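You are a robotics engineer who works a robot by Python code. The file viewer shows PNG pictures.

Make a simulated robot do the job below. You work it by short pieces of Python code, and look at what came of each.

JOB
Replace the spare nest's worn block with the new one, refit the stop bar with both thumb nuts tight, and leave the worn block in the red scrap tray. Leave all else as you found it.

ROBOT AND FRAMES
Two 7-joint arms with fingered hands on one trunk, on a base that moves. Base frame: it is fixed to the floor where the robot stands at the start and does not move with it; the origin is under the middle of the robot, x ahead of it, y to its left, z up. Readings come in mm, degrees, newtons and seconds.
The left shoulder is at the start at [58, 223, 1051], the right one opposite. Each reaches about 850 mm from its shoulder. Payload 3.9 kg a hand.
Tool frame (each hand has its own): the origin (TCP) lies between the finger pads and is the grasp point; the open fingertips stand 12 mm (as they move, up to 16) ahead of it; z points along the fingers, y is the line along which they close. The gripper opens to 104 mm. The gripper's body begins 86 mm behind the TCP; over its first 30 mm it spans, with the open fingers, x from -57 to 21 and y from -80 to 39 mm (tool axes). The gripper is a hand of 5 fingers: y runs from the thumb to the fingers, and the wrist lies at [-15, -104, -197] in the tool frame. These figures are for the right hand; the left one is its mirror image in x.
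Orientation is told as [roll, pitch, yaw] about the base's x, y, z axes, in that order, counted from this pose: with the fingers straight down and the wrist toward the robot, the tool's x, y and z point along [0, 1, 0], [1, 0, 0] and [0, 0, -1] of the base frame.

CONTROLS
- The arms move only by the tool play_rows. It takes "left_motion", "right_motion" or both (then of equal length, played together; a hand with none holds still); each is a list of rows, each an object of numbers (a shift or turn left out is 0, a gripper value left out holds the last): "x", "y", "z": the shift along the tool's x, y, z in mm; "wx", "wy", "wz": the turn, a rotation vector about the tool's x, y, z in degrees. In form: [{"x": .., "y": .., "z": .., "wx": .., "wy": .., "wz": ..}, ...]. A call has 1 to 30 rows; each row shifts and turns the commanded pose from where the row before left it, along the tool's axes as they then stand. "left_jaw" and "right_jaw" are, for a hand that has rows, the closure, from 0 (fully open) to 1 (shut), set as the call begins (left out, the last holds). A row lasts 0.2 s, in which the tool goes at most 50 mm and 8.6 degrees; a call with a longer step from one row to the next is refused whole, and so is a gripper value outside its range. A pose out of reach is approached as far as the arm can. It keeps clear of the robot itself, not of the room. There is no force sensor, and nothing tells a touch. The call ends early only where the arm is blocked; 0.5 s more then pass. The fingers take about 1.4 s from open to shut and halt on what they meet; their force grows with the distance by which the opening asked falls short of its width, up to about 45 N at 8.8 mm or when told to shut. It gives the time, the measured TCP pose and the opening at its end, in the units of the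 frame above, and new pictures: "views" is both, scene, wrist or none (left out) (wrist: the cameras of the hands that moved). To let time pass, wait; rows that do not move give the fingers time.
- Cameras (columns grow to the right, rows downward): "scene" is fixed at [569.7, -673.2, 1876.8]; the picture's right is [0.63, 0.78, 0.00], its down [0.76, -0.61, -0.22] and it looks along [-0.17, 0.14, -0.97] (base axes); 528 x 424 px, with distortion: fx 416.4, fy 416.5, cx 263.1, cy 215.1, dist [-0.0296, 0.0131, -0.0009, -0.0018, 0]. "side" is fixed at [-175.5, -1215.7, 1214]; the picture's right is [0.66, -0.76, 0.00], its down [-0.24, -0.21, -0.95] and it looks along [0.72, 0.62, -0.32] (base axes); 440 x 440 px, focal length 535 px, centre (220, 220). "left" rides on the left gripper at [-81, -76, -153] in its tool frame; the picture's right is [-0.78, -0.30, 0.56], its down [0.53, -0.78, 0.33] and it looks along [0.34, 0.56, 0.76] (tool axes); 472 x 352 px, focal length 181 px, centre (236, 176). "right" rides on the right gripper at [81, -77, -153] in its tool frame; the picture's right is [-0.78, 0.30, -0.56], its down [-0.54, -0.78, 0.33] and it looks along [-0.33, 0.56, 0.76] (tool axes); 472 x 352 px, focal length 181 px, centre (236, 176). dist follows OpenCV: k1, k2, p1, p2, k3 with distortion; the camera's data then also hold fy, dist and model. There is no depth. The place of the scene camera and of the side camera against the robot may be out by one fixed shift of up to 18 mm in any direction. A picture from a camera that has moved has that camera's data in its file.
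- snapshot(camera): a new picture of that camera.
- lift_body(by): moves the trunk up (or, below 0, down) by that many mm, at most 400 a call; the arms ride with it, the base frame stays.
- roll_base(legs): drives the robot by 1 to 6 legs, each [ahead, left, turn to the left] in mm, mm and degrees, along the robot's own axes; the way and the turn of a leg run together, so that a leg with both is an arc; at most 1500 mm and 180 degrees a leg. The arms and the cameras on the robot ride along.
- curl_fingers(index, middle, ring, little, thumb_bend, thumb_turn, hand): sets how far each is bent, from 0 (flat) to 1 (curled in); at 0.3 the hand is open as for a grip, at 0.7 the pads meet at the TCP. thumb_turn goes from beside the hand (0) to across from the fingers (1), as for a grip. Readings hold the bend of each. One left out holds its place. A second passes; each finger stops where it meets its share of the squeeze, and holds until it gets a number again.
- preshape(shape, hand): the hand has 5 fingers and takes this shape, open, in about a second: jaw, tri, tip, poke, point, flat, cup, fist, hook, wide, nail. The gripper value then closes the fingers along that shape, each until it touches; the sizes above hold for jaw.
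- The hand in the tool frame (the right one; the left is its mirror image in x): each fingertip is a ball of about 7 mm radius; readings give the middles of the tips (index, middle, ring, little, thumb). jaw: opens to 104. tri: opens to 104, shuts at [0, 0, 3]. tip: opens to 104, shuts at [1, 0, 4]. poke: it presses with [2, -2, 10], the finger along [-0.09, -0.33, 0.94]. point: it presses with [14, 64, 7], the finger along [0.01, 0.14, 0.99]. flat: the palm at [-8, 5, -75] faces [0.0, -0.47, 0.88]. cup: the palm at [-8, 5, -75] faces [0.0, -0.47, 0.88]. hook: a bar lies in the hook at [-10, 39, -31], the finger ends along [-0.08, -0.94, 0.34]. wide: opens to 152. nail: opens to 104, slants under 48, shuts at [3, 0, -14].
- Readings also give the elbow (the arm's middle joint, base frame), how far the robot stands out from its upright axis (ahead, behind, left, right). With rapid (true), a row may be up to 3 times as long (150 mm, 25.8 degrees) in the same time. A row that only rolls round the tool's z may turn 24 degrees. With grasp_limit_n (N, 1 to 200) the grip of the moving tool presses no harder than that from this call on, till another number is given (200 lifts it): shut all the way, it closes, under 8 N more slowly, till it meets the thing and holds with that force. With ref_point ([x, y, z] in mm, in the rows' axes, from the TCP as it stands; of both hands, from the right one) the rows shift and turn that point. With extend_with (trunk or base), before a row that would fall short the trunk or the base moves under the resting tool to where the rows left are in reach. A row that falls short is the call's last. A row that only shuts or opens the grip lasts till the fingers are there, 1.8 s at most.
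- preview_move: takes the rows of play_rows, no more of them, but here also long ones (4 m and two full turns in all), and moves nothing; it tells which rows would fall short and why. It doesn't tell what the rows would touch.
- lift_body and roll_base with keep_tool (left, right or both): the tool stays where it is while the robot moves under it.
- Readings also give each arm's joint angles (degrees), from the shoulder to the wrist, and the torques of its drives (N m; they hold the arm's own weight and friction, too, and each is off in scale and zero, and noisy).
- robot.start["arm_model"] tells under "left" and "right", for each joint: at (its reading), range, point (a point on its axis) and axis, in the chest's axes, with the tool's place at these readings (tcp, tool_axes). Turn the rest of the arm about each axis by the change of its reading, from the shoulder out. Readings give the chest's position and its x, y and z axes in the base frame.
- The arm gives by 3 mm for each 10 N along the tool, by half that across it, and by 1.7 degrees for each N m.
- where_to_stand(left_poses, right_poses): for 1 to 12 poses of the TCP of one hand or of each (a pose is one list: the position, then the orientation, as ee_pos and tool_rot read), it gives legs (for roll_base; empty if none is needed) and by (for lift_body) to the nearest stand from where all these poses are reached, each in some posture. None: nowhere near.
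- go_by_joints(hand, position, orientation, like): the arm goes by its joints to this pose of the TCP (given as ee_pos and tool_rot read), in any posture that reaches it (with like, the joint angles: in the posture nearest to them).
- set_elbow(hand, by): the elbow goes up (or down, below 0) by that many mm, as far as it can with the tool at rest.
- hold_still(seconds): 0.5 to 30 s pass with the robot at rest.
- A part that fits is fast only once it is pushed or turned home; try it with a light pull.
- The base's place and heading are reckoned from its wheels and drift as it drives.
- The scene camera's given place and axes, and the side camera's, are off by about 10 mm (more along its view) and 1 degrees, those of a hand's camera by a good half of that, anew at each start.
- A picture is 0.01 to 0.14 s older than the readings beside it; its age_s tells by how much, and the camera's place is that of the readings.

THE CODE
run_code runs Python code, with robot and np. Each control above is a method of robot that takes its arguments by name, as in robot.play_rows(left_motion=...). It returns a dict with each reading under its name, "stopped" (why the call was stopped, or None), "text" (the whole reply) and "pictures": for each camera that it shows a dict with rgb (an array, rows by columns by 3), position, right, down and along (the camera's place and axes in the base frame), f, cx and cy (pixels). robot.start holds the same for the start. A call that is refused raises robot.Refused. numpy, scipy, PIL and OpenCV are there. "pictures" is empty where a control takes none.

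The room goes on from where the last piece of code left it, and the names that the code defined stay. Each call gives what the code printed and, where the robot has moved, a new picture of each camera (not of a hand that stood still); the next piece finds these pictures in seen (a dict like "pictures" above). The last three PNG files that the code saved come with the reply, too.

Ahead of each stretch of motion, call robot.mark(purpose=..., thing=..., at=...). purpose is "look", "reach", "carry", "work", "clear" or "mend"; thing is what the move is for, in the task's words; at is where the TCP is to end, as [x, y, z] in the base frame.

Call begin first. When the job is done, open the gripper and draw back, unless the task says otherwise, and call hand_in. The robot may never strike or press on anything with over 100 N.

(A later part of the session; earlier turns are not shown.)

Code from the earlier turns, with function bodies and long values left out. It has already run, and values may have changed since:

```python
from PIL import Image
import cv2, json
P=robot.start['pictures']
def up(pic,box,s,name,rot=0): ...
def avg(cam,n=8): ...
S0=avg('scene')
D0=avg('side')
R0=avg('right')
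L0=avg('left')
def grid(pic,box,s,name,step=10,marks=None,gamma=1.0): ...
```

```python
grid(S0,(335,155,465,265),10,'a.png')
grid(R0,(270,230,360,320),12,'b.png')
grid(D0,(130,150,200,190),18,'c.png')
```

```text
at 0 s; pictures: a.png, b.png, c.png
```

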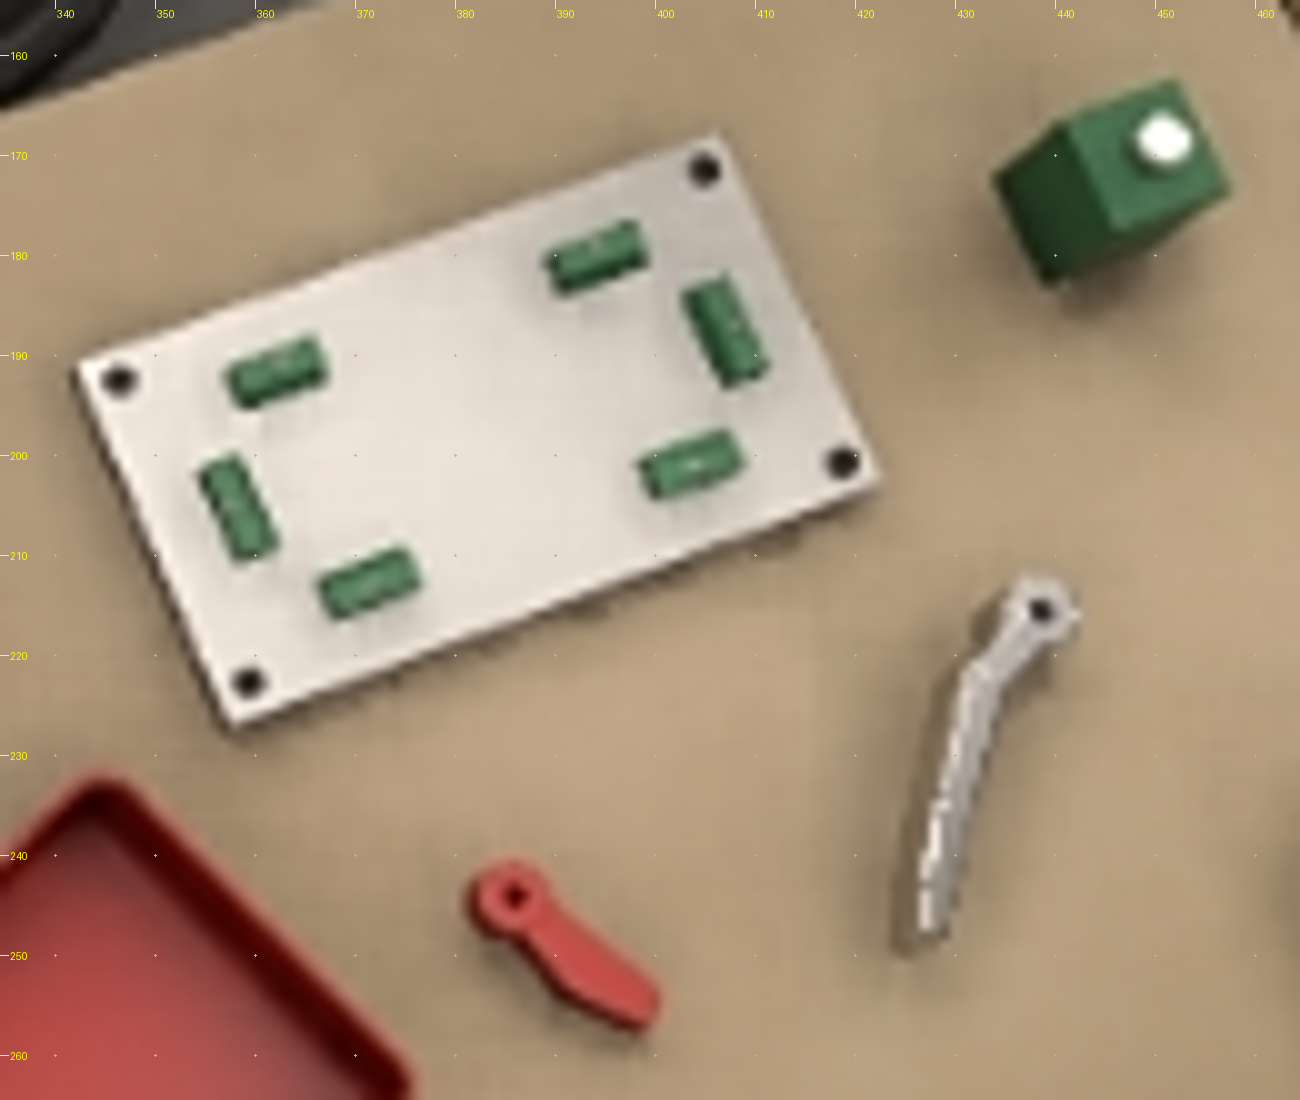

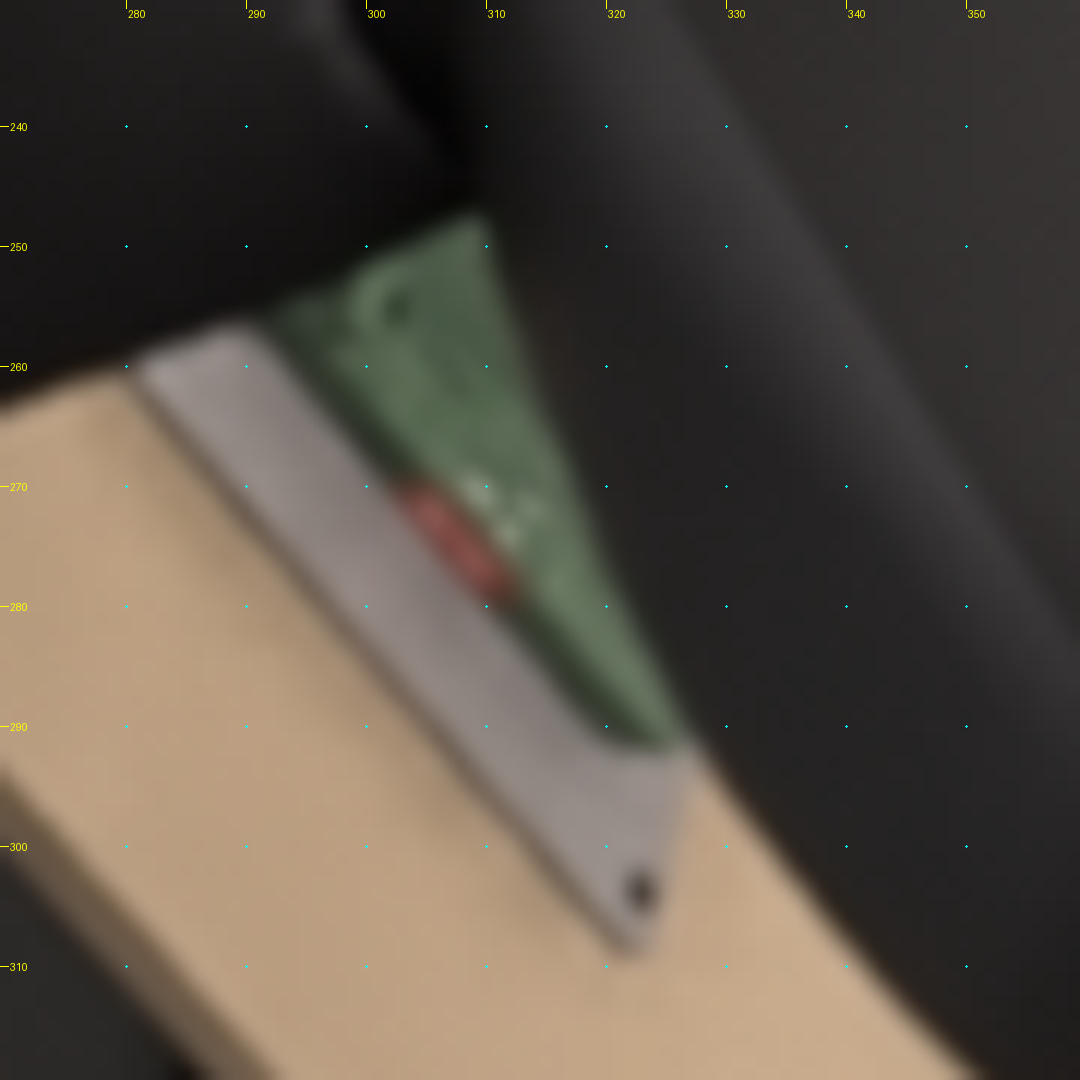

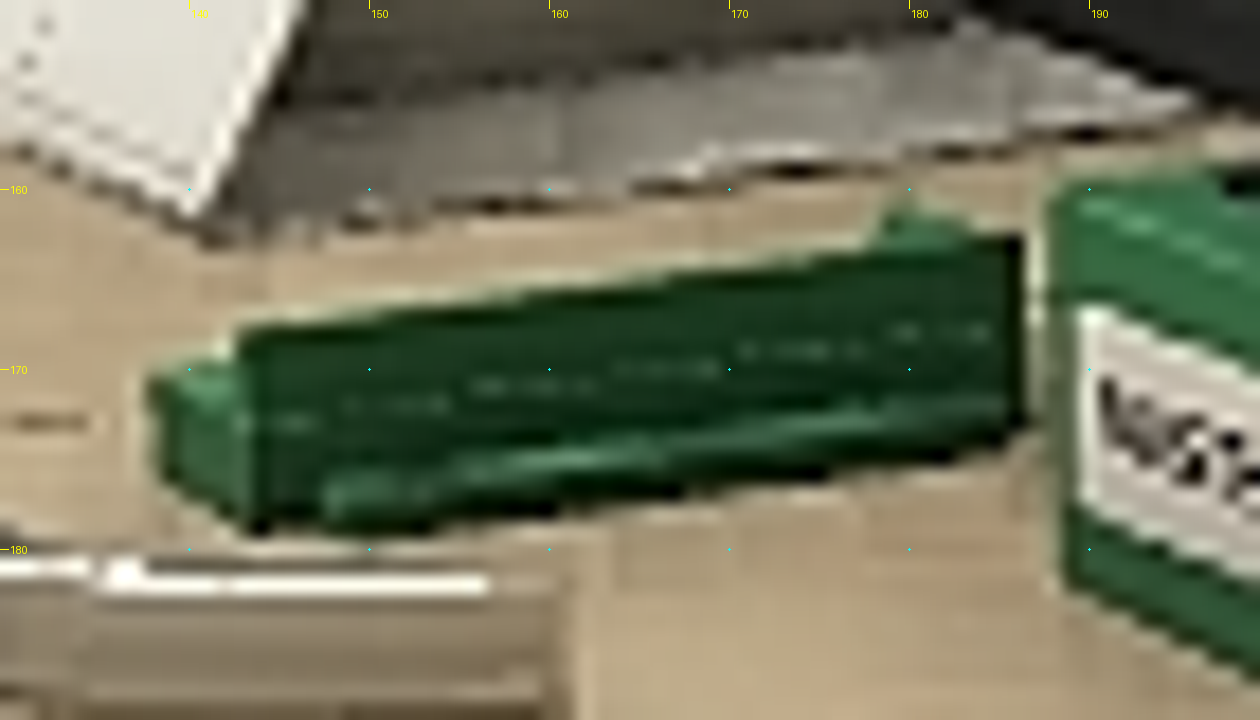

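```python
from scipy.spatial.transform import Rotation as Rot
from scipy.optimize import least_squares
np.set_printoptions(precision=1,suppress=True,linewidth=160)
RB=np.array([[0,1,0],[1,0,0],[0,0,-1.]]).T
def rpy2R(r): return Rot.from_euler('xyz',r,degrees=True).as_matrix()@RB
def R2rpy(R): return Rot.from_matrix(R@RB.T).as_euler('xyz',degrees=True)
def camR(p): 
    M=np.array([p['right'],p['down'],p['along']],float).T
    u,s,vt=np.linalg.svd(M); return u@vt
CORR={k:np.zeros(6) for k in ['scene','side','left','right']}
def campose(p,c=None):
    c=CORR[p['cam']] if c is None else c
    R=camR(p); return np.array(p['position'],float)+R@c[:3], R@Rot.from_rotvec(np.radians(c[3:6])).as_matrix()
def proj(p,X,c=None):
    o,R=campose(p,c); q=(np.atleast_2d(X)-o)@R; x=q[:,0]/q[:,2]; y=q[:,1]/q[:,2]
    if 'dist' in p:
        k1,k2,p1,p2,k3=p['dist']; r2=x*x+y*y; f=1+k1*r2+k2*r2**2+k3*r2**3
        x,y=x*f+2*p1*x*y+p2*(r2+2*x*x), y*f+p1*(r2+2*y*y)+2*p2*x*y
    uv=np.stack([p['f']*x+p['cx']-.5,p.get('fy',p['f'])*y+p['cy']-.5],1)
    return uv if np.ndim(X)>1 else uv[0]
def ray(p,uv):
    o,R=campose(p)
    K=np.array([[p['f'],0,p['cx']-.5],[0,p.get('fy',p['f']),p['cy']-.5],[0,0,1]])
    xy=cv2.undistortPoints(np.array([[uv]],float),K,np.array(p.get('dist',np.zeros(5)),float))[0,0]
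    d=R@np.array([xy[0],xy[1],1]); return o,d/np.linalg.norm(d)
def onz(p,uv,z):
    o,d=ray(p,uv); return o+d*(z-o[2])/d[2]
def tri(obs):
    A=np.zeros((3,3));b=np.zeros(3)
    for p,uv in obs:
        o,d=ray(p,uv); M=np.eye(3)-np.outer(d,d); A+=M;b+=M@o
    return np.linalg.solve(A,b)
S0['cam']='scene';D0['cam']='side';R0['cam']='right';L0['cam']='left'
OBS={
'A':[(S0,(404.9,171.4)),(R0,(134.4,83.4)),(L0,(341.0,197.3)),(D0,(77.0,193.8))],
'B':[(S0,(418.8,200.7)),(R0,(166.4,74.4)),(L0,(330.3,158.8)),(D0,(110.7,189.0))],
'C':[(S0,(346.5,192.5)),(R0,(189.2,147.3)),(L0,(469,175.7)),(D0,(99.1,211.9))],
'D':[(S0,(359.4,222.6)),(R0,(213.1,131.4)),(L0,(440.9,129.0)),(D0,(135.5,205.9))],
'NA':[(S0,(224.1,236.4)),(D0,(162.9,264.9))],
'NC':[(S0,(156.4,260.7)),(D0,(215.7,309.2)),(R0,(322.9,303.6))],
'NB':[(S0,(238.1,276.0))],'ND':[(S0,(169.0,301.4))],
'nutL':[(S0,(214.4,273.1)),(D0,(221.4,242.5))],
'nutR':[(S0,(182.9,284.7)),(D0,(247.6,258.4))],
'wL':[(S0,(212.3,255.1)),(D0,(193.9,259.5)),(R0,(302.4,255.0))],
'wR':[(S0,(182.0,266.1)),(D0,(217.7,276.9))],
'n1':[(S0,(484.5,243.3)),(R0,(185.0,28.1)),(L0,(273.3,118.6))],
'n2':[(S0,(498.5,272.3)),(L0,(270.5,97.6))],
'red':[(S0,(386.0,244.0)),(L0,(392.7,105.4))],
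'pin':[(S0,(450.8,168.4)),(L0,(283.5,181.2)),(R0,(122.3,21.3)),(D0,(81.8,165.8))],
}
PT={}
for k,o in OBS.items():
    PT[k]=tri(o) if len(o)>1 else onz(o[0][0],o[0][1],850)
    print(k,PT[k])
SAMEZ=[['A','B','C','D'],['NA','NB','NC','ND'],['wL','wR'],['n1','n2'],['nutL','nutR']]
def BA(extra=None,verbose=True):
    cams=list(CORR); names=list(OBS)
    for k in names:
        if k not in PT: PT[k]=tri(OBS[k])
    x0=np.concatenate([CORR[c] for c in cams]+[np.zeros(3)]+[PT[k] for k in names])
    def unpack(x):
        C={c:x[6*i:6*i+6] for i,c in enumerate(cams)}; sh=x[24:27]
        return C,sh,{k:x[27+3*i:30+3*i] for i,k in enumerate(names)}
    def res(x):
        C,sh,X=unpack(x); r=[]
        for k in names:
            for o in OBS[k]:
                p,uv=o[:2]; r+=list((proj(p,X[k],C[p['cam']])-uv)/(o[2] if len(o)>2 else 0.3))
        for c,p in (('scene',S0),('side',D0)):
            r+=list((C[c][:3]-camR(p).T@sh)/np.array([6,6,10]))+list(C[c][3:]/0.6)
        r+=list(sh/8)
        for c in ('left','right'): r+=list(C[c][:3]/np.array([3.5,3.5,5]))+list(C[c][3:]/0.4)
        for g in SAMEZ:
            for k in g[1:]: r.append((X[k][2]-X[g[0]][2])/0.2)
        if extra: r+=extra(C,X)
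        return np.array(r)
    s=least_squares(res,x0,loss='soft_l1',f_scale=2)
    C,sh,X=unpack(s.x); CORR.update(C); PT.update(X)
    try: sd=np.sqrt(np.diag(np.linalg.inv(s.jac.T@s.jac)))
    except: sd=np.zeros(len(x0))
    if verbose:
        print('cost',s.cost)
        for i,c in enumerate(cams): print(c,C[c][:3],np.round(C[c][3:],2).tolist(),sd[6*i:6*i+3])
        for i,k in enumerate(names): print(k,X[k],'sd',sd[27+3*i:30+3*i],'res',[round(float(np.linalg.norm(proj(o[0],X[k])-o[1])),1) for o in OBS[k]])
def ex0(C,X): return [(X['A'][2]-X['NA'][2])/1.0]
BA(ex0)
for a,b in [('NA','NC'),('NB','ND'),('NA','NB'),('NC','ND'),('nutL','nutR'),('wL','wR'),('n2','n1')]:
    d=PT[a]-PT[b]; print(a,b,np.linalg.norm(d).round(1),np.degrees(np.arctan2(d[1],d[0])).round(1))
```

```text
A [ 523.1 -166.9  860. ]
B [ 602.1 -193.3  859.6]
C [ 470.4 -320.7  859.4]
D [ 548.6 -347.8  859.5]
NA [ 368.9 -631.5  866.3]
NC [ 307.9 -794.3  860.7]
NB [ 469.8 -669.5  850. ]
ND [ 412.7 -837.3  850. ]
nutL [ 430.9 -702.9  905.5]
nutR [ 406.5 -775.3  906.1]
wL [ 384.9 -681.3  877.6]
wR [ 365.7 -753.1  883.5]
n1 [ 791.2 -143.6  856.4]
n2 [ 864.9 -171.5  855.2]
red [ 635.2 -337.1  851.2]
pin [591.4 -95.  904.2]
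cost 7.2068034861483286
scene [-8.3 -4.8 14.8] [0.44, 0.16, 0.28] [6.4 6.5 6.8]
side [-1.4 14.3 -7.4] [0.09, 0.09, 0.11] [6.2 5.3 9.3]
left [-1.   1.2 -4. ] [-0.25, -0.1, -0.07] [3.  2.8 3.7]
right [ 1.1 -2.2  4. ] [-0.34, 0.12, -0.18] [2.9 2.9 3.5]
A [ 518.3 -168.3  855.8] sd [3.8 3.2 4.8] res [0.1, 0.2, 0.1, 0.2]
B [ 596.7 -195.   855.8] sd [4.2 3.2 4.8] res [0.1, 0.0, 0.1, 0.1]
C [ 465.3 -322.3  855.8] sd [3.5 2.9 4.8] res [0.1, 0.0, 0.1, 0.1]
D [ 543.1 -349.4  855.8] sd [3.9 3.1 4.8] res [0.0, 0.1, 0.1, 0.1]
NA [ 358.3 -630.9  856. ] sd [3.6 4.1 4.8] res [0.2, 0.1]
NC [ 301.5 -794.5  855.9] sd [3.9 5.1 4.8] res [0.1, 0.0, 0.2]
NB [ 455.3 -664.3  856. ] sd [3.8 4.4 4.8] res [0.0]
ND [ 398.6 -828.6  856. ] sd [4.  5.5 4.8] res [0.0]
nutL [ 419.6 -703.2  895.3] sd [3.8 4.6 4.6] res [0.1, 0.1]
nutR [ 394.9 -775.5  895.3] sd [3.9 5.1 4.6] res [0.1, 0.1]
wL [ 378.6 -681.4  872.9] sd [3.7 4.4 4.7] res [0.3, 0.1, 0.2]
wR [ 354.1 -752.7  872.9] sd [3.8 4.9 4.7] res [0.2, 0.1]
n1 [ 777.8 -147.2  862.7] sd [5.5 3.7 5.1] res [0.1, 0.1, 0.1]
n2 [ 849.3 -172.5  862.7] sd [6.1 3.8 5.1] res [0.0, 0.0]
red [ 624.5 -335.6  857.8] sd [4.3 3.2 5. ] res [0.0, 0.0]
pin [586.4 -96.5 900.2] sd [4.2 3.6 4.6] res [0.0, 0.0, 0.2, 0.3]
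NA NC 173.2 70.8
NB ND 173.9 70.9
NA NB 102.6 161.0
NC ND 102.9 160.6
nutL nutR 76.4 71.1
wL wR 75.4 71.0
n2 n1 75.8 -19.5
at 0 s; pictures: none, as the robot has not moved
```

```python
def Rz(a): return Rot.from_euler('z',a,degrees=True).as_matrix()
NO=np.mean([PT[k] for k in ['NA','NB','NC','ND']],0); NA_=-19.1
def toN(X): return (np.asarray(X)-NO)@Rz(NA_)
def frN(x): return np.asarray(x,float)@Rz(NA_).T+NO
print(NO)
for k in ['NA','NB','NC','ND','nutL','nutR','wL','wR']: print(k,toN(PT[k]))
def T(a,b): return toN(tri([(S0,a),(D0,b)]))
print('block near right top',T((165.5,263.3),(218.7,289.3)))
print('block near right bottom',toN(onz(D0,(218.7,300.0),856)))
print('block far right bottom',toN(onz(D0,(242.3,294.3),856)))
print('block near left bottom',toN(onz(D0,(177.6,267.5),856)))
print('ridge right top',T((169.8,278.0),(241,274)))
print('ridge left top',T((222.2,259.0),(198.8,245.3)))
print('endstop near top',T((216.8,244.2),(177.5,251.5)))
print('ramp foot right',toN(onz(D0,(235.3,284.8),872)))
print('bar far right top',T((178.6,295.2),(263.5,273.0)))
print('bar far right bottom',toN(onz(D0,(263.5,285.7),856)))
print('bar step bottom',toN(onz(D0,(247.5,289.6),856)))
for uv in [(226.4,278.2),(178.6,295.2),(221.2,262),(173,280)]: print('bar',toN(onz(S0,uv,876)))
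print('plate corner top',T((152.5,258.7),(213.9,314.5)),'bottom', toN(onz(D0,(213.9,320.3),848)))
for uv in [(207.6,273.1),(221.1,273.1),(214.4,266.4),(214.4,279.9)]: print('nut',toN(onz(S0,uv,895)))
for uv in [(226.4,232.1),(242.7,278.2),(166.8,305.6),(152.5,258.7)]: print('plate',toN(onz(S0,uv,856)))
# board
print('board lower left', T((244.3,290),(235,251.5)))
grid(S0,(30,280,290,424),5,'a.png')
grid(D0,(230,90,440,440),4,'b.png')
grid(S0,(280,222,390,330),8,'c.png')
```

```text
[ 378.4 -729.6  856. ]
NA [-51.3  86.7   0. ]
NB [51.3 86.9  0. ]
NC [-51.5 -86.5  -0. ]
ND [ 51.5 -87.    0. ]
nutL [30.3 38.4 39.3]
nutR [ 30.6 -38.   39.4]
wL [-15.6  45.5  17. ]
wR [-15.5 -29.8  17. ]
block near right top [-34.7 -65.1  16.6]
block near right bottom [-34.5 -65.3   0. ]
block far right bottom [  3.5 -67.    0. ]
block near left bottom [-35.1  65.4   0. ]
ridge right top [  3.7 -63.2  30.3]
ridge left top [ 4.  65.7 30.4]
endstop near top [-34.4  65.1  27.6]
ramp foot right [ -6.3 -63.7  16. ]
bar far right top [ 47.  -57.5  19.7]
bar far right bottom [ 45.8 -59.    0. ]
bar step bottom [ 18.2 -58.    0. ]
bar [48.7 59.8 20. ]
bar [ 47.6 -57.8  20. ]
bar [ 8.3 60.7 20. ]
bar [  9.5 -59.5  20. ]
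plate corner top [-59.5 -94.9  -1.8] bottom [-61.5 -99.2  -8. ]
nut [24.6 23.8 39. ]
nut [35.4 53.1 39. ]
nut [15.3 43.5 39. ]
nut [44.8 33.5 39. ]
plate [-59.9  95.5   0. ]
plate [60.1 95.5  0. ]
plate [ 59.  -94.8   0. ]
plate [-59.5 -94.3   0. ]
board lower left [87.6 89.5 -5.8]
at 0 s; pictures: a.png, b.png, c.png
```

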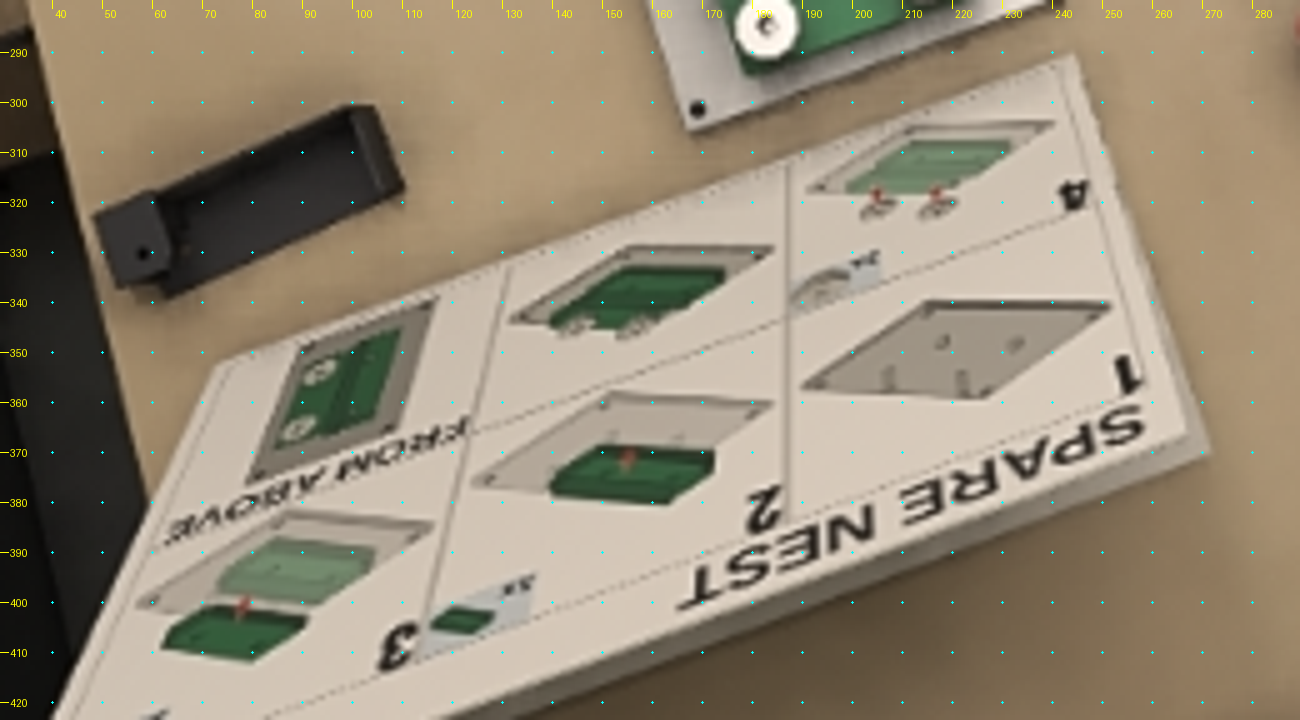

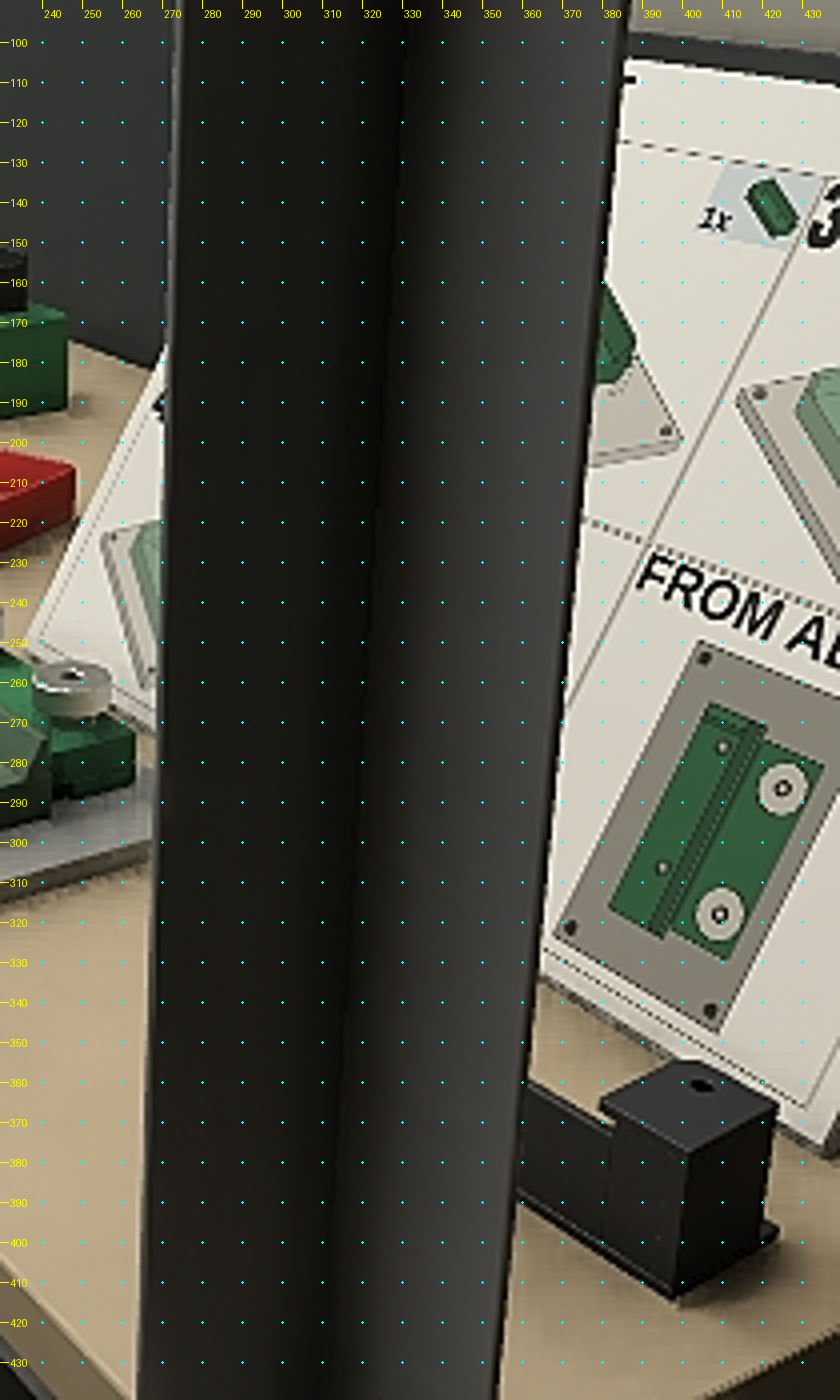

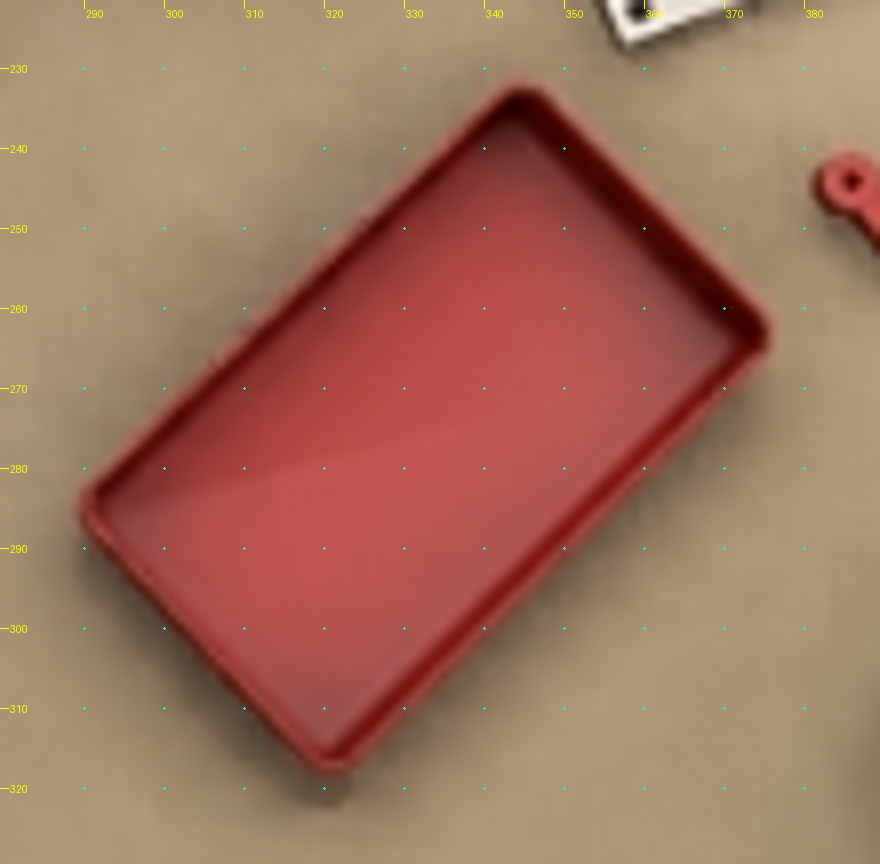

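```python
bl=toN(onz(S0,(244.3,290),851)); br=toN(onz(S0,(72,352.5),851)); print(bl,br)
print('hole FA',T((89.2,348.5),(407,342)),T((78.9,375.0),(440,262)))
for a,b in [((115.3,340.3),(372,321.3)),((107.3,365.3),(405.5,253.5)),((93.2,353.8),(409.5,318)),((89,365.5),(425,286.5)),((112.5,411.5),(436.5,133.5))]: print(T(a,b))
print('tray',T((288.5,285),(217,220)),T((321,319.3),(248.5,206)),T((377,263),(181.5,191.5)),T((345,231),(148.5,202.5)))
print('table edge',[toN(onz(S0,uv,848)) for uv in [(35,263),(145,232.7),(335,166),(449,126),(52,345)]])
print('rear edge',[toN(onz(S0,uv,848)) for uv in [(330,410),(527,335)]])
print('black part',[toN(onz(S0,uv,870)) for uv in [(103,300),(110,317),(48,323)]])
print('master',[toN(onz(S0,uv,895)) for uv in [(401,303),(464,279),(480,311),(416,337)]])
print('plate2',[toN(PT[k]) for k in 'ABCD'],'n1',toN(PT['n1']),toN(PT['n2']),'pin',toN(PT['pin']))
print('robot',toN([0,0,856]))
grid(S0,(0,0,528,424),2,'a.png',step=50)
grid(D0,(0,0,440,440),2,'b.png',step=50)
```

```text
[87.4 89.6 -5. ] [  85.4 -335.6   -5. ]
hole FA [  91.  -288.1   12.2] [ 138.8 -284.2  101.8]
[  94.4 -228.3    9.2]
[ 141.6 -229.3   92.1]
[ 106.6 -274.6   32.7]
[ 128.1 -274.6   68.8]
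[ 220.5 -190.4  230.1]
tray [112.5 192.4  17.9] [211.9 234.8  19.2] [139.8 407.5  19. ] [ 41.5 365.8  18.8]
table edge [array([-149.9, -370.2,   -8. ]), array([-129.7,  -94.7,   -8. ]), array([-129. ,  415.1,   -8. ]), array([-128.5,  744.9,   -8. ]), array([  52.8, -377.1,   -8. ])]
rear edge [array([408.8, 181.8,  -8. ]), array([421.4, 684.9,  -8. ])]
black part [array([  -3.2, -228.9,   14. ]), array([  39.9, -223.9,   14. ]), array([   3.8, -363.5,   14. ])]
master [array([242.5, 417.1,  39. ]), array([244.3, 578.4,  39. ]), array([323. , 580.9,  39. ]), array([323.1, 418.1,  39. ])]
plate2 [array([-51.5, 576.1,  -0.2]), array([ 31.3, 576.5,  -0.2]), array([-51.2, 413.3,  -0.2]), array([ 31.2, 413.1,  -0.1])] n1 [186.8 681.    6.7] [262.6 680.5   6.7] pin [-10.7 666.2  44.2]
robot [-596.3  565.6    0. ]
at 0 s; pictures: a.png, b.png
```

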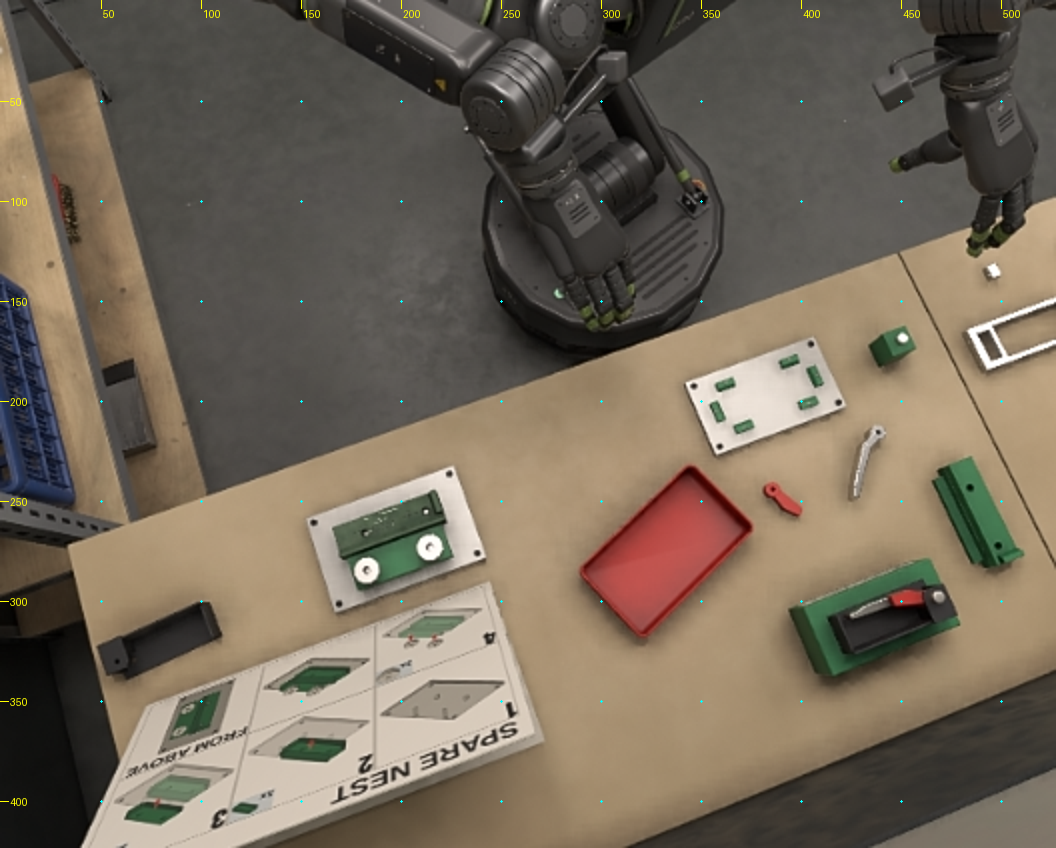

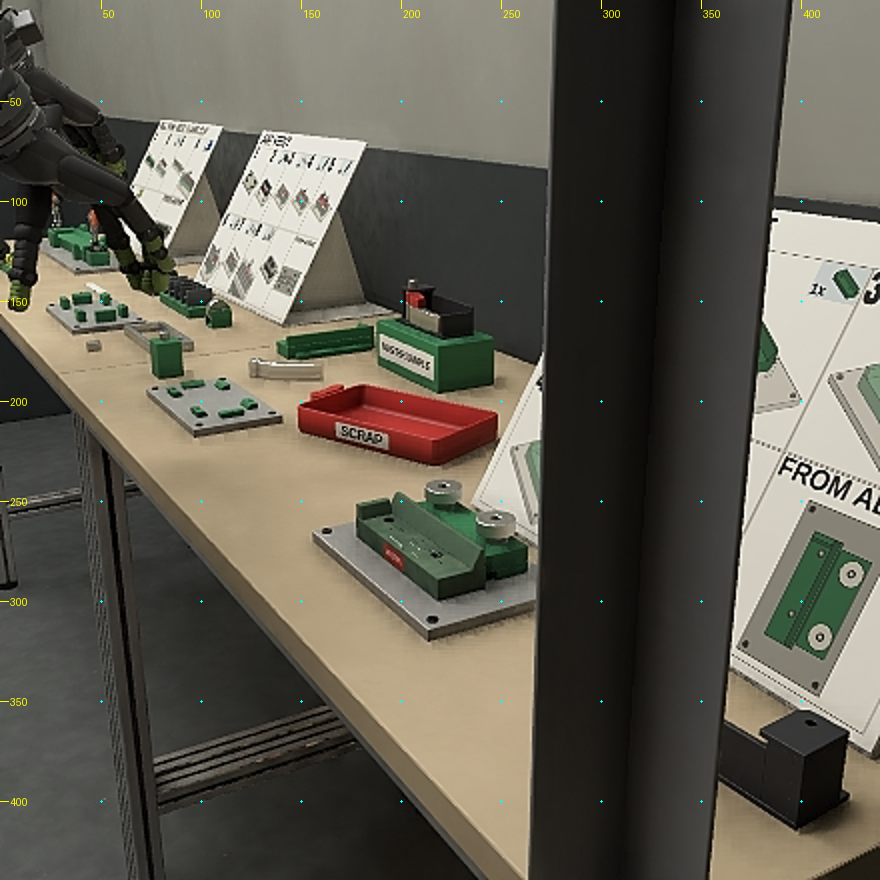

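```python
def rect(p,O,U,V,w,h,s,name=None):
    uu,vv=np.meshgrid(np.arange(int(w*s))/s,np.arange(int(h*s))/s)
    X=O+uu[...,None]*U+vv[...,None]*V
    uv=proj(p,X.reshape(-1,3)).reshape(uu.shape+(2,)).astype(np.float32)
    im=cv2.remap(p['rgb'],uv[...,0],uv[...,1],cv2.INTER_CUBIC)
    if name: Image.fromarray(im).save(name)
    return im
upb=np.array([np.sin(np.radians(29.7)),0,np.cos(np.radians(29.7))])
O=frN(np.array([87,90,-5])+upb*320)
rect(S0,O,Rz(NA_)@[0,-1,0],-Rz(NA_)@upb,430,320,3.3,'a.png')
O=frN(np.array([87,-190,-5])+upb*160)
_=rect(D0,O,Rz(NA_)@[0,-1,0],-Rz(NA_)@upb,150,160,7,'b.png')
```

```text
at 0 s; pictures: a.png, b.png
```

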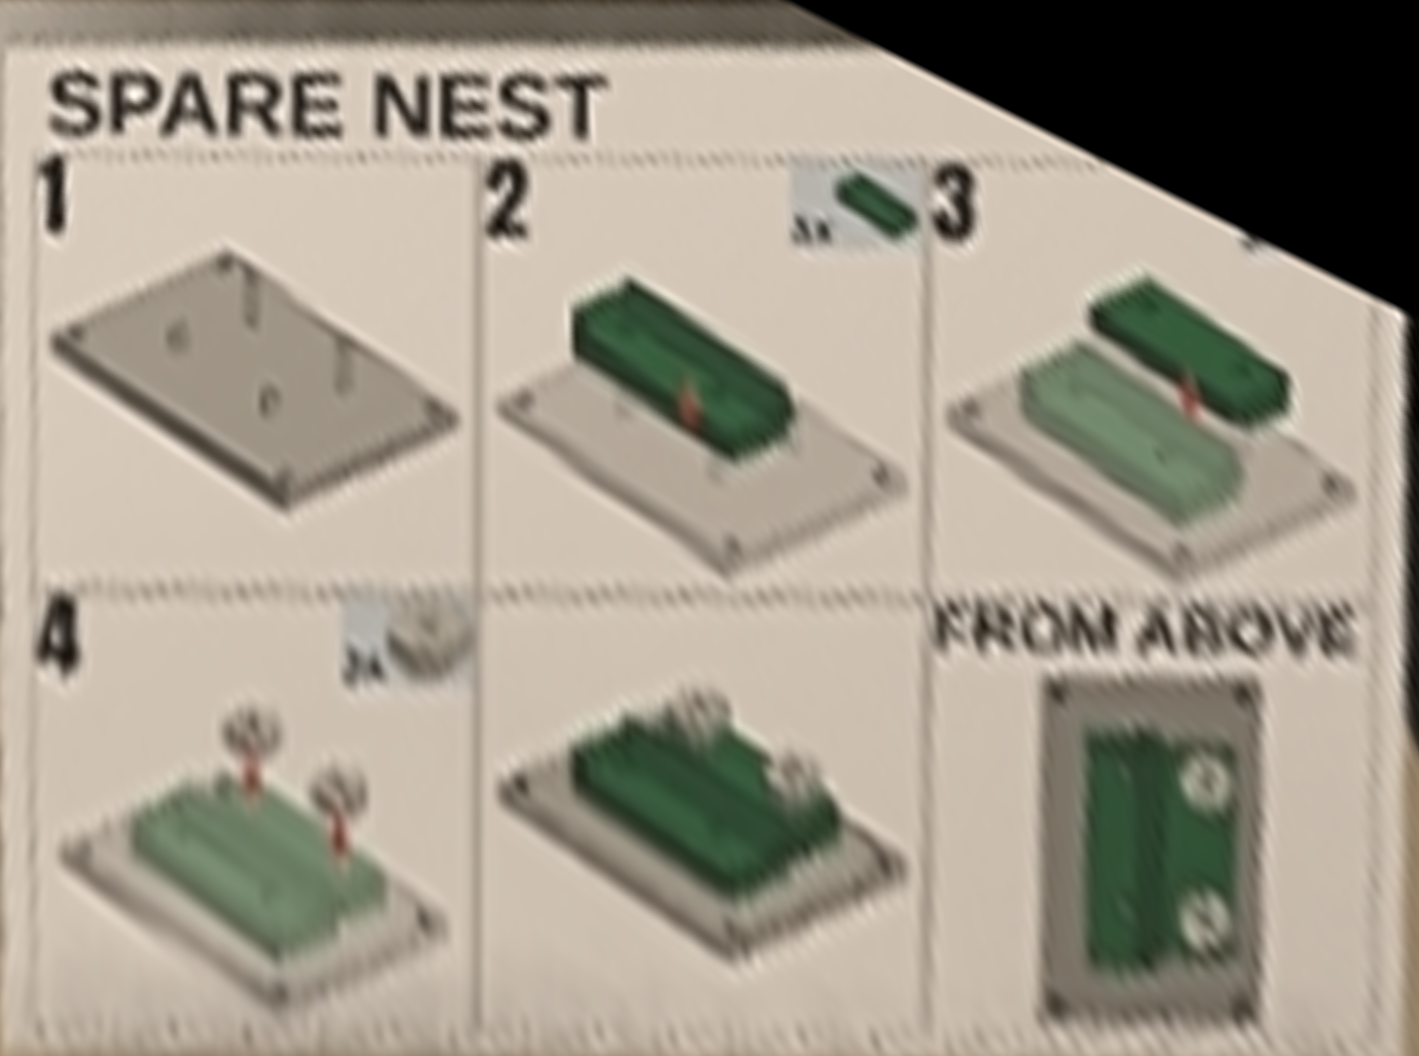

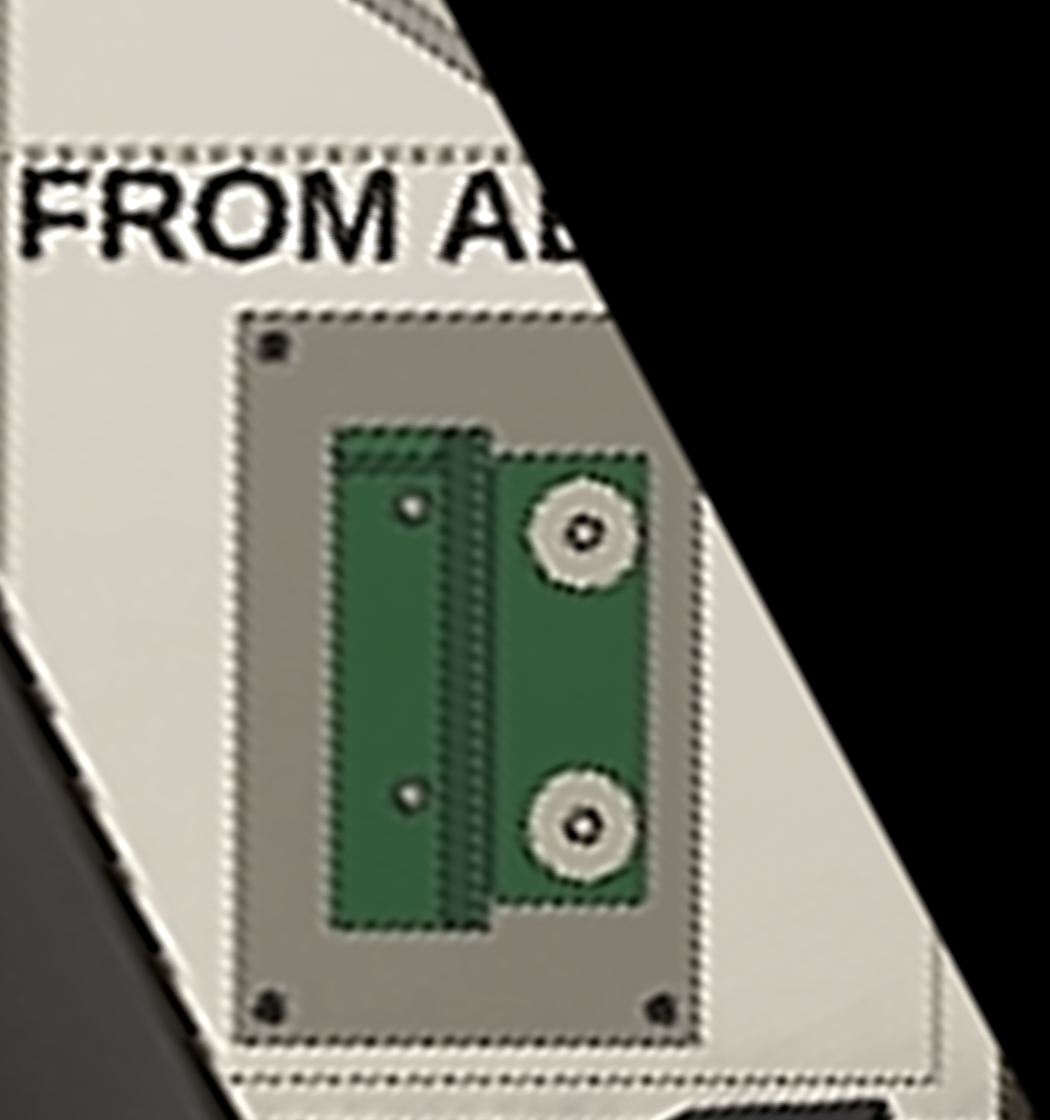

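```python
AM=robot.start['arm_model']
def fk(side,q,full=False):
    m=AM[side]; R=np.eye(3); t=np.zeros(3); pts=[]; axs=[]
    for i in range(7):
        p=np.array(m['point'][i]); a=np.array(m['axis'][i]); a=a/np.linalg.norm(a)
        pts.append(R@p+t); axs.append(R@a)
        Ri=Rot.from_rotvec(a*np.radians(q[i]-m['at'][i])).as_matrix()
        t=R@(p-Ri@p)+t; R=R@Ri
    P=R@np.array(m['tcp'])+t; Rt=R@np.array(m['tool_axes']).T
    return (P,Rt,np.array(pts),np.array(axs)) if full else (P,Rt)
ST=dict(robot.start)
def pose(side,st=None):
    st=st or ST; return np.array(st[side+'_ee_pos'],float), rpy2R(st[side+'_tool_rot'])
def mkrow(p0,R0,p1,R1):
    d=R0.T@(p1-p0); w=np.degrees(Rot.from_matrix(R0.T@R1).as_rotvec())
    return dict(x=float(d[0]),y=float(d[1]),z=float(d[2]),wx=float(w[0]),wy=float(w[1]),wz=float(w[2]))
p0,R0_=pose('right')
rows=[mkrow(p0,R0_,np.array([480,-300,895.]),rpy2R([0,0,0]))]+[dict(wz=-15)]*16
r=robot.preview_move(right_motion=rows); print(r.keys()); print(r['text'])
rows=[mkrow(p0,R0_,np.array([480,-300,895.]),rpy2R([0,0,0]))]+[dict(wz=15)]*16
r=robot.preview_move(right_motion=rows); print(r['text'])
```

```text
dict_keys(['stopped', 'text', 'right hand would fall short', 'right fingertips at the last pose, as now bent (base frame)', 'pictures'])
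right hand would fall short: row 16, 17 (row 16: joint 6, 7 at its end (1 is at the shoulder); short by 1.0 mm and 13.0 degrees; another posture of the arm reaches the last pose; with extend_with the robot looks for a place from which the rows are in reach)
right fingertips at the last pose, as now bent (base frame): [[455.0, -352.0, 891.0], [440.0, -345.0, 890.0], [425.0, -336.0, 894.0], [413.0, -327.0, 913.0], [508.0, -248.0, 892.0]]
right hand would fall short: row 11, 12, 13, 14, 15, 16, 17 (row 11: joint 3, 7 at its end (1 is at the shoulder); short by 2.0 mm and 8.0 degrees; another posture of the arm reaches the last pose; with extend_with the robot looks for a place from which the rows are in reach)
right fingertips at the last pose, as now bent (base frame): [[445.0, -252.0, 891.0], [459.0, -242.0, 890.0], [474.0, -234.0, 894.0], [488.0, -228.0, 913.0], [508.0, -350.0, 892.0]]
at 0 s; pictures: scene, side
```

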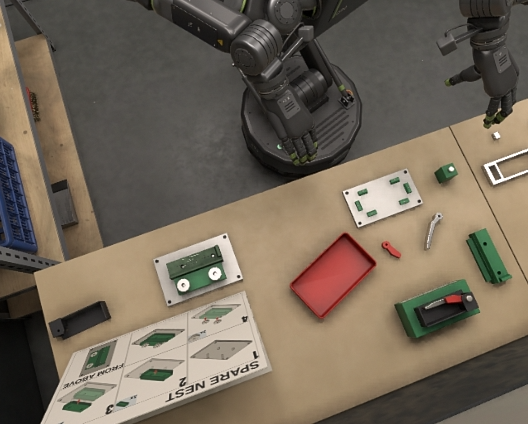

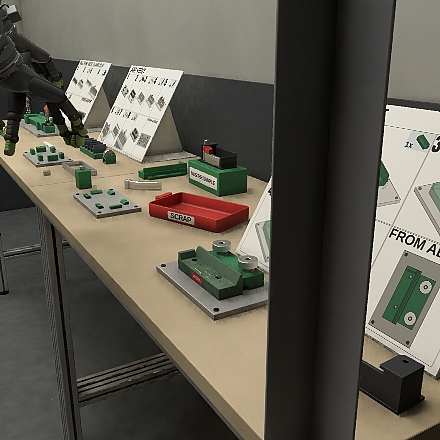

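```python
def NP(x,yaw,pitch=0,roll=0):
    "nest-frame point and yaw -> base pose"
    return frN(x), Rz(NA_+yaw)@rpy2R([roll,pitch,0])
def interp(poses,dmax=45,amax=8):
    out=[poses[0]]
    for (p0,R0),(p1,R1) in zip(poses[:-1],poses[1:]):
        w=Rot.from_matrix(R0.T@R1).as_rotvec(); n=max(1,int(np.ceil(max(np.linalg.norm(p1-p0)/dmax,np.degrees(np.linalg.norm(w))/amax))))
        for i in range(1,n+1): out.append((p0+(p1-p0)*i/n,R0@Rot.from_rotvec(w*i/n).as_matrix()))
    return out
def torows(ps): return [mkrow(*a,*b) for a,b in zip(ps[:-1],ps[1:])]
def hyp(stand,ps):
    sx,sy,h,lift=stand; o=frN([sx,sy,0]); o[2]=lift; Rr=Rz(NA_+h)
    return [(Rr.T@(p-o),Rr.T@R) for p,R in ps]
Lseq=[NP([-15,-5,120],0),NP([-15,-5,17],0),NP([-15,-5,90],0),NP([126,300,90],22),NP([126,300,15],22),NP([126,300,100],22),NP([217,680,100],-90),NP([217,680,10],-90),NP([217,680,120],-90),NP([50,300,120],-45),NP([-15,-5,80],0),NP([-15,-5,17],0)]
Rseq=[NP([30,38,100],-45)]+[NP([30,38,40],a) for a in (-90,-45,0,45,90,135,90,0,-90)]+[NP([30,-38,40],a) for a in (-90,-45,0,45,90,135,90)]+[NP([29,0,12],90),NP([29,0,80],90),NP([-60,-200,120],90)]
for stand in [(-480,300,0,0),(-480,250,0,0),(-480,250,0,100),(-430,250,0,100),(-430,200,0,100),(-430,300,0,100),(-430,250,-10,100)]:
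    print(stand)
    r=robot.preview_move(left_motion=torows([pose('left')]+hyp(stand,Lseq))); print('  L',r['text'].split('\n')[0][:260])
    r=robot.preview_move(right_motion=torows([pose('right')]+hyp(stand,Rseq[:8]))); print('  R',r['text'].split('\n')[0][:260])
    r=robot.preview_move(right_motion=torows([pose('right')]+hyp(stand,Rseq[:1]+Rseq[10:]))); print('  R',r['text'].split('\n')[0][:260])
```

```text
(-480, 300, 0, 0)
  L left hand would fall short: row 1, 2, 3, 4, 7, 8, 9, 10, 11, 12 (row 1: the arm would meet the robot's body; short by 93.0 mm and 0.0 degrees; no clear posture reaches the last pose from here; it does with the base 0.0 mm ahead and -100.0 to the left; it does 
  R every row is in reach
  R every row is in reach
(-480, 250, 0, 0)
  L left hand would fall short: row 1, 2, 3, 7, 8, 9, 10, 11, 12 (row 1: the arm would meet the robot's body; short by 34.0 mm and 0.0 degrees; no clear posture reaches the last pose from here; it does with the base -71.0 mm ahead and -71.0 to the left; it does wi
  R right hand would fall short: row 2, 3 (row 2: the arm would meet the other arm; short by 34.0 mm and 25.0 degrees; another posture of the arm reaches the last pose; with extend_with the robot looks for a place from which the rows are in reach)
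  R every row is in reach
(-480, 250, 0, 100)
  L left hand would fall short: row 1, 2, 3, 7, 8, 9, 10, 11, 12 (row 1: joint 2 at its end (1 is at the shoulder); short by 23.0 mm and 0.0 degrees; no clear posture reaches the last pose from here; it does with the base -71.0 mm ahead and -71.0 to the left; it d
  R every row is in reach
  R every row is in reach
(-430, 250, 0, 100)
  L left hand would fall short: row 1, 2, 3, 7, 8, 9, 10, 11, 12 (row 1: joint 2 at its end (1 is at the shoulder); short by 24.0 mm and 0.0 degrees; no clear posture reaches the last pose from here; it does with the base -71.0 mm ahead and -71.0 to the left; it d
  R every row is in reach
  R every row is in reach
(-430, 200, 0, 100)
  L left hand would fall short: row 7, 8, 9, 10 (row 7: joint 4 at its end (1 is at the shoulder); short by 62.0 mm and 18.0 degrees; another posture of the arm reaches the last pose; with extend_with the robot looks for a place from which the rows are in reach)
  R every row is in reach
  R every row is in reach
(-430, 300, 0, 100)
  L left hand would fall short: row 1, 2, 3, 4, 7, 8, 9, 11, 12 (row 1: joint 2 at its end (1 is at the shoulder); short by 93.0 mm and 0.0 degrees; no clear posture reaches the last pose from here; it does with the base -71.0 mm ahead and -71.0 to the left; it do
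  R every row is in reach
  R every row is in reach
(-430, 250, -10, 100)
  L left hand would fall short: row 7, 8, 9 (row 7: the arm is stretched; short by 18.0 mm and 5.0 degrees; another posture of the arm reaches the last pose; with extend_with the robot looks for a place from which the rows are in reach)
  R every row is in reach
  R every row is in reach
at 0 s; pictures: scene, side
```

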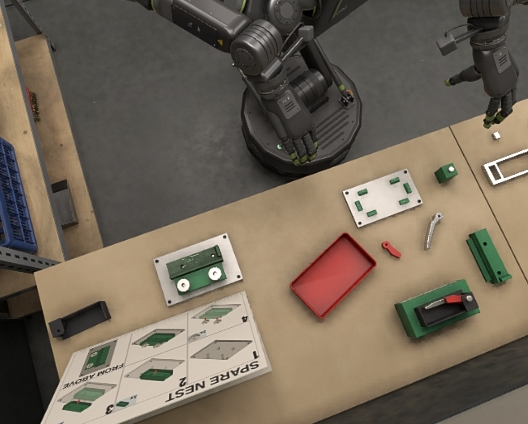

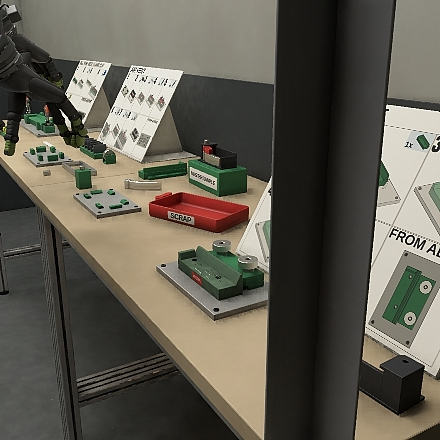

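```python
import time,re
print('leg',toN(onz(R0,(85,178),0)),toN(onz(S0,(5,283),0)))
for z in (848,): print(toN(onz(D0,(45,207),820)))
Lseq=[NP([-15,-5,120],0),NP([-15,-5,14],0),NP([-15,-5,90],0),NP([126,300,90],22),NP([210,680,80],-90),NP([210,680,6],-90),NP([210,680,80],-90),NP([50,300,120],-45),NP([-15,-5,80],0),NP([-15,-5,14],0)]
t0=time.time()
for sx in (-420,-390,-360):
  for h in (0,-10,-20):
    for sy in (220,260,300):
      for lift in (0,):
        stand=(sx,sy,h,lift)
        r=robot.preview_move(left_motion=torows([pose('left')]+hyp(stand,Lseq))); print(stand,r['text'].split('\n')[0][:150].replace('left hand would fall short',''))
print(time.time()-t0)
```

```text
leg [-101.6  721.1 -856. ] [-360.6 -919.  -856. ]
[-118.7  625.3  -36. ]
(-420, 220, 0, 0) : row 5, 6, 7, 8 (row 5: the arm is stretched; short by 47.0 mm and 13.0 degrees; another posture of the arm reaches the las
(-420, 260, 0, 0) : row 1, 2, 3, 5, 6, 7, 9, 10 (row 1: the arm would meet the robot's body; short by 51.0 mm and 0.0 degrees; no clear postur
(-420, 300, 0, 0) : row 1, 2, 3, 4, 5, 6, 7, 9, 10 (row 1: the arm would meet the robot's body; short by 94.0 mm and 0.0 degrees; no clear pos
(-420, 220, -10, 0) : row 5, 6, 7 (row 5: the arm is stretched; short by 24.0 mm and 7.0 degrees; another posture of the arm reaches the last po
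(-420, 260, -10, 0) : row 5, 7 (row 5: the arm is stretched; short by 7.0 mm and 2.0 degrees; another posture of the arm reaches the last pose; 
(-420, 300, -10, 0) : row 1, 2, 3, 9, 10 (row 1: the arm would meet the robot's body; short by 24.0 mm and 1.0 degrees; no clear posture reaches
(-420, 220, -20, 0) : row 5, 6, 7 (row 5: joint 6 at its end (1 is at the shoulder); short by 8.0 mm and 2.0 degrees; another posture of the arm
(-420, 260, -20, 0) every row is in reach
(-420, 300, -20, 0) every row is in reach
(-390, 220, 0, 0) : row 1, 5, 6, 7 (row 1: the arm would meet the robot's body; short by 12.0 mm and 0.0 degrees; another posture of the arm r
(-390, 260, 0, 0) : row 1, 2, 3, 5, 6, 7, 9, 10 (row 1: the arm would meet the robot's body; short by 54.0 mm and 0.0 degrees; no clear postur
(-390, 300, 0, 0) : row 1, 2, 3, 4, 9, 10 (row 1: the arm would meet the robot's body; short by 105.0 mm and 0.0 degrees; no clear posture rea
(-390, 220, -10, 0) : row 5 (row 5: the arm is stretched; short by 4.0 mm and 1.0 degrees; another posture of the arm reaches the last pose; wit
(-390, 260, -10, 0) every row is in reach
(-390, 300, -10, 0) : row 1, 2, 3, 9, 10 (row 1: the arm would meet the robot's body; short by 33.0 mm and 2.0 degrees; no clear posture reaches
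(-390, 220, -20, 0) every row is in reach
(-390, 260, -20, 0) every row is in reach
(-390, 300, -20, 0) every row is in reach
(-360, 220, 0, 0) : row 1, 2, 3, 9, 10 (row 1: the arm would meet the robot's body; short by 24.0 mm and 0.0 degrees; the last pose is in reac
(-360, 260, 0, 0) : row 1, 2, 3, 4, 9, 10 (row 1: the arm would meet the robot's body; short by 69.0 mm and 0.0 degrees; no clear posture reac
(-360, 300, 0, 0) : row 1, 2, 3, 4, 9, 10 (row 1: the arm would meet the robot's body; short by 109.0 mm and 0.0 degrees; no clear posture rea
(-360, 220, -10, 0) every row is in reach
(-360, 260, -10, 0) every row is in reach
(-360, 300, -10, 0) : row 1, 2, 3, 9, 10 (row 1: the arm would meet the robot's body; short by 48.0 mm and 2.0 degrees; no clear posture reaches
(-360, 220, -20, 0) every row is in reach
(-360, 260, -20, 0) every row is in reach
(-360, 300, -20, 0) every row is in reach
31.017757415771484
at 0 s; pictures: scene, side
```

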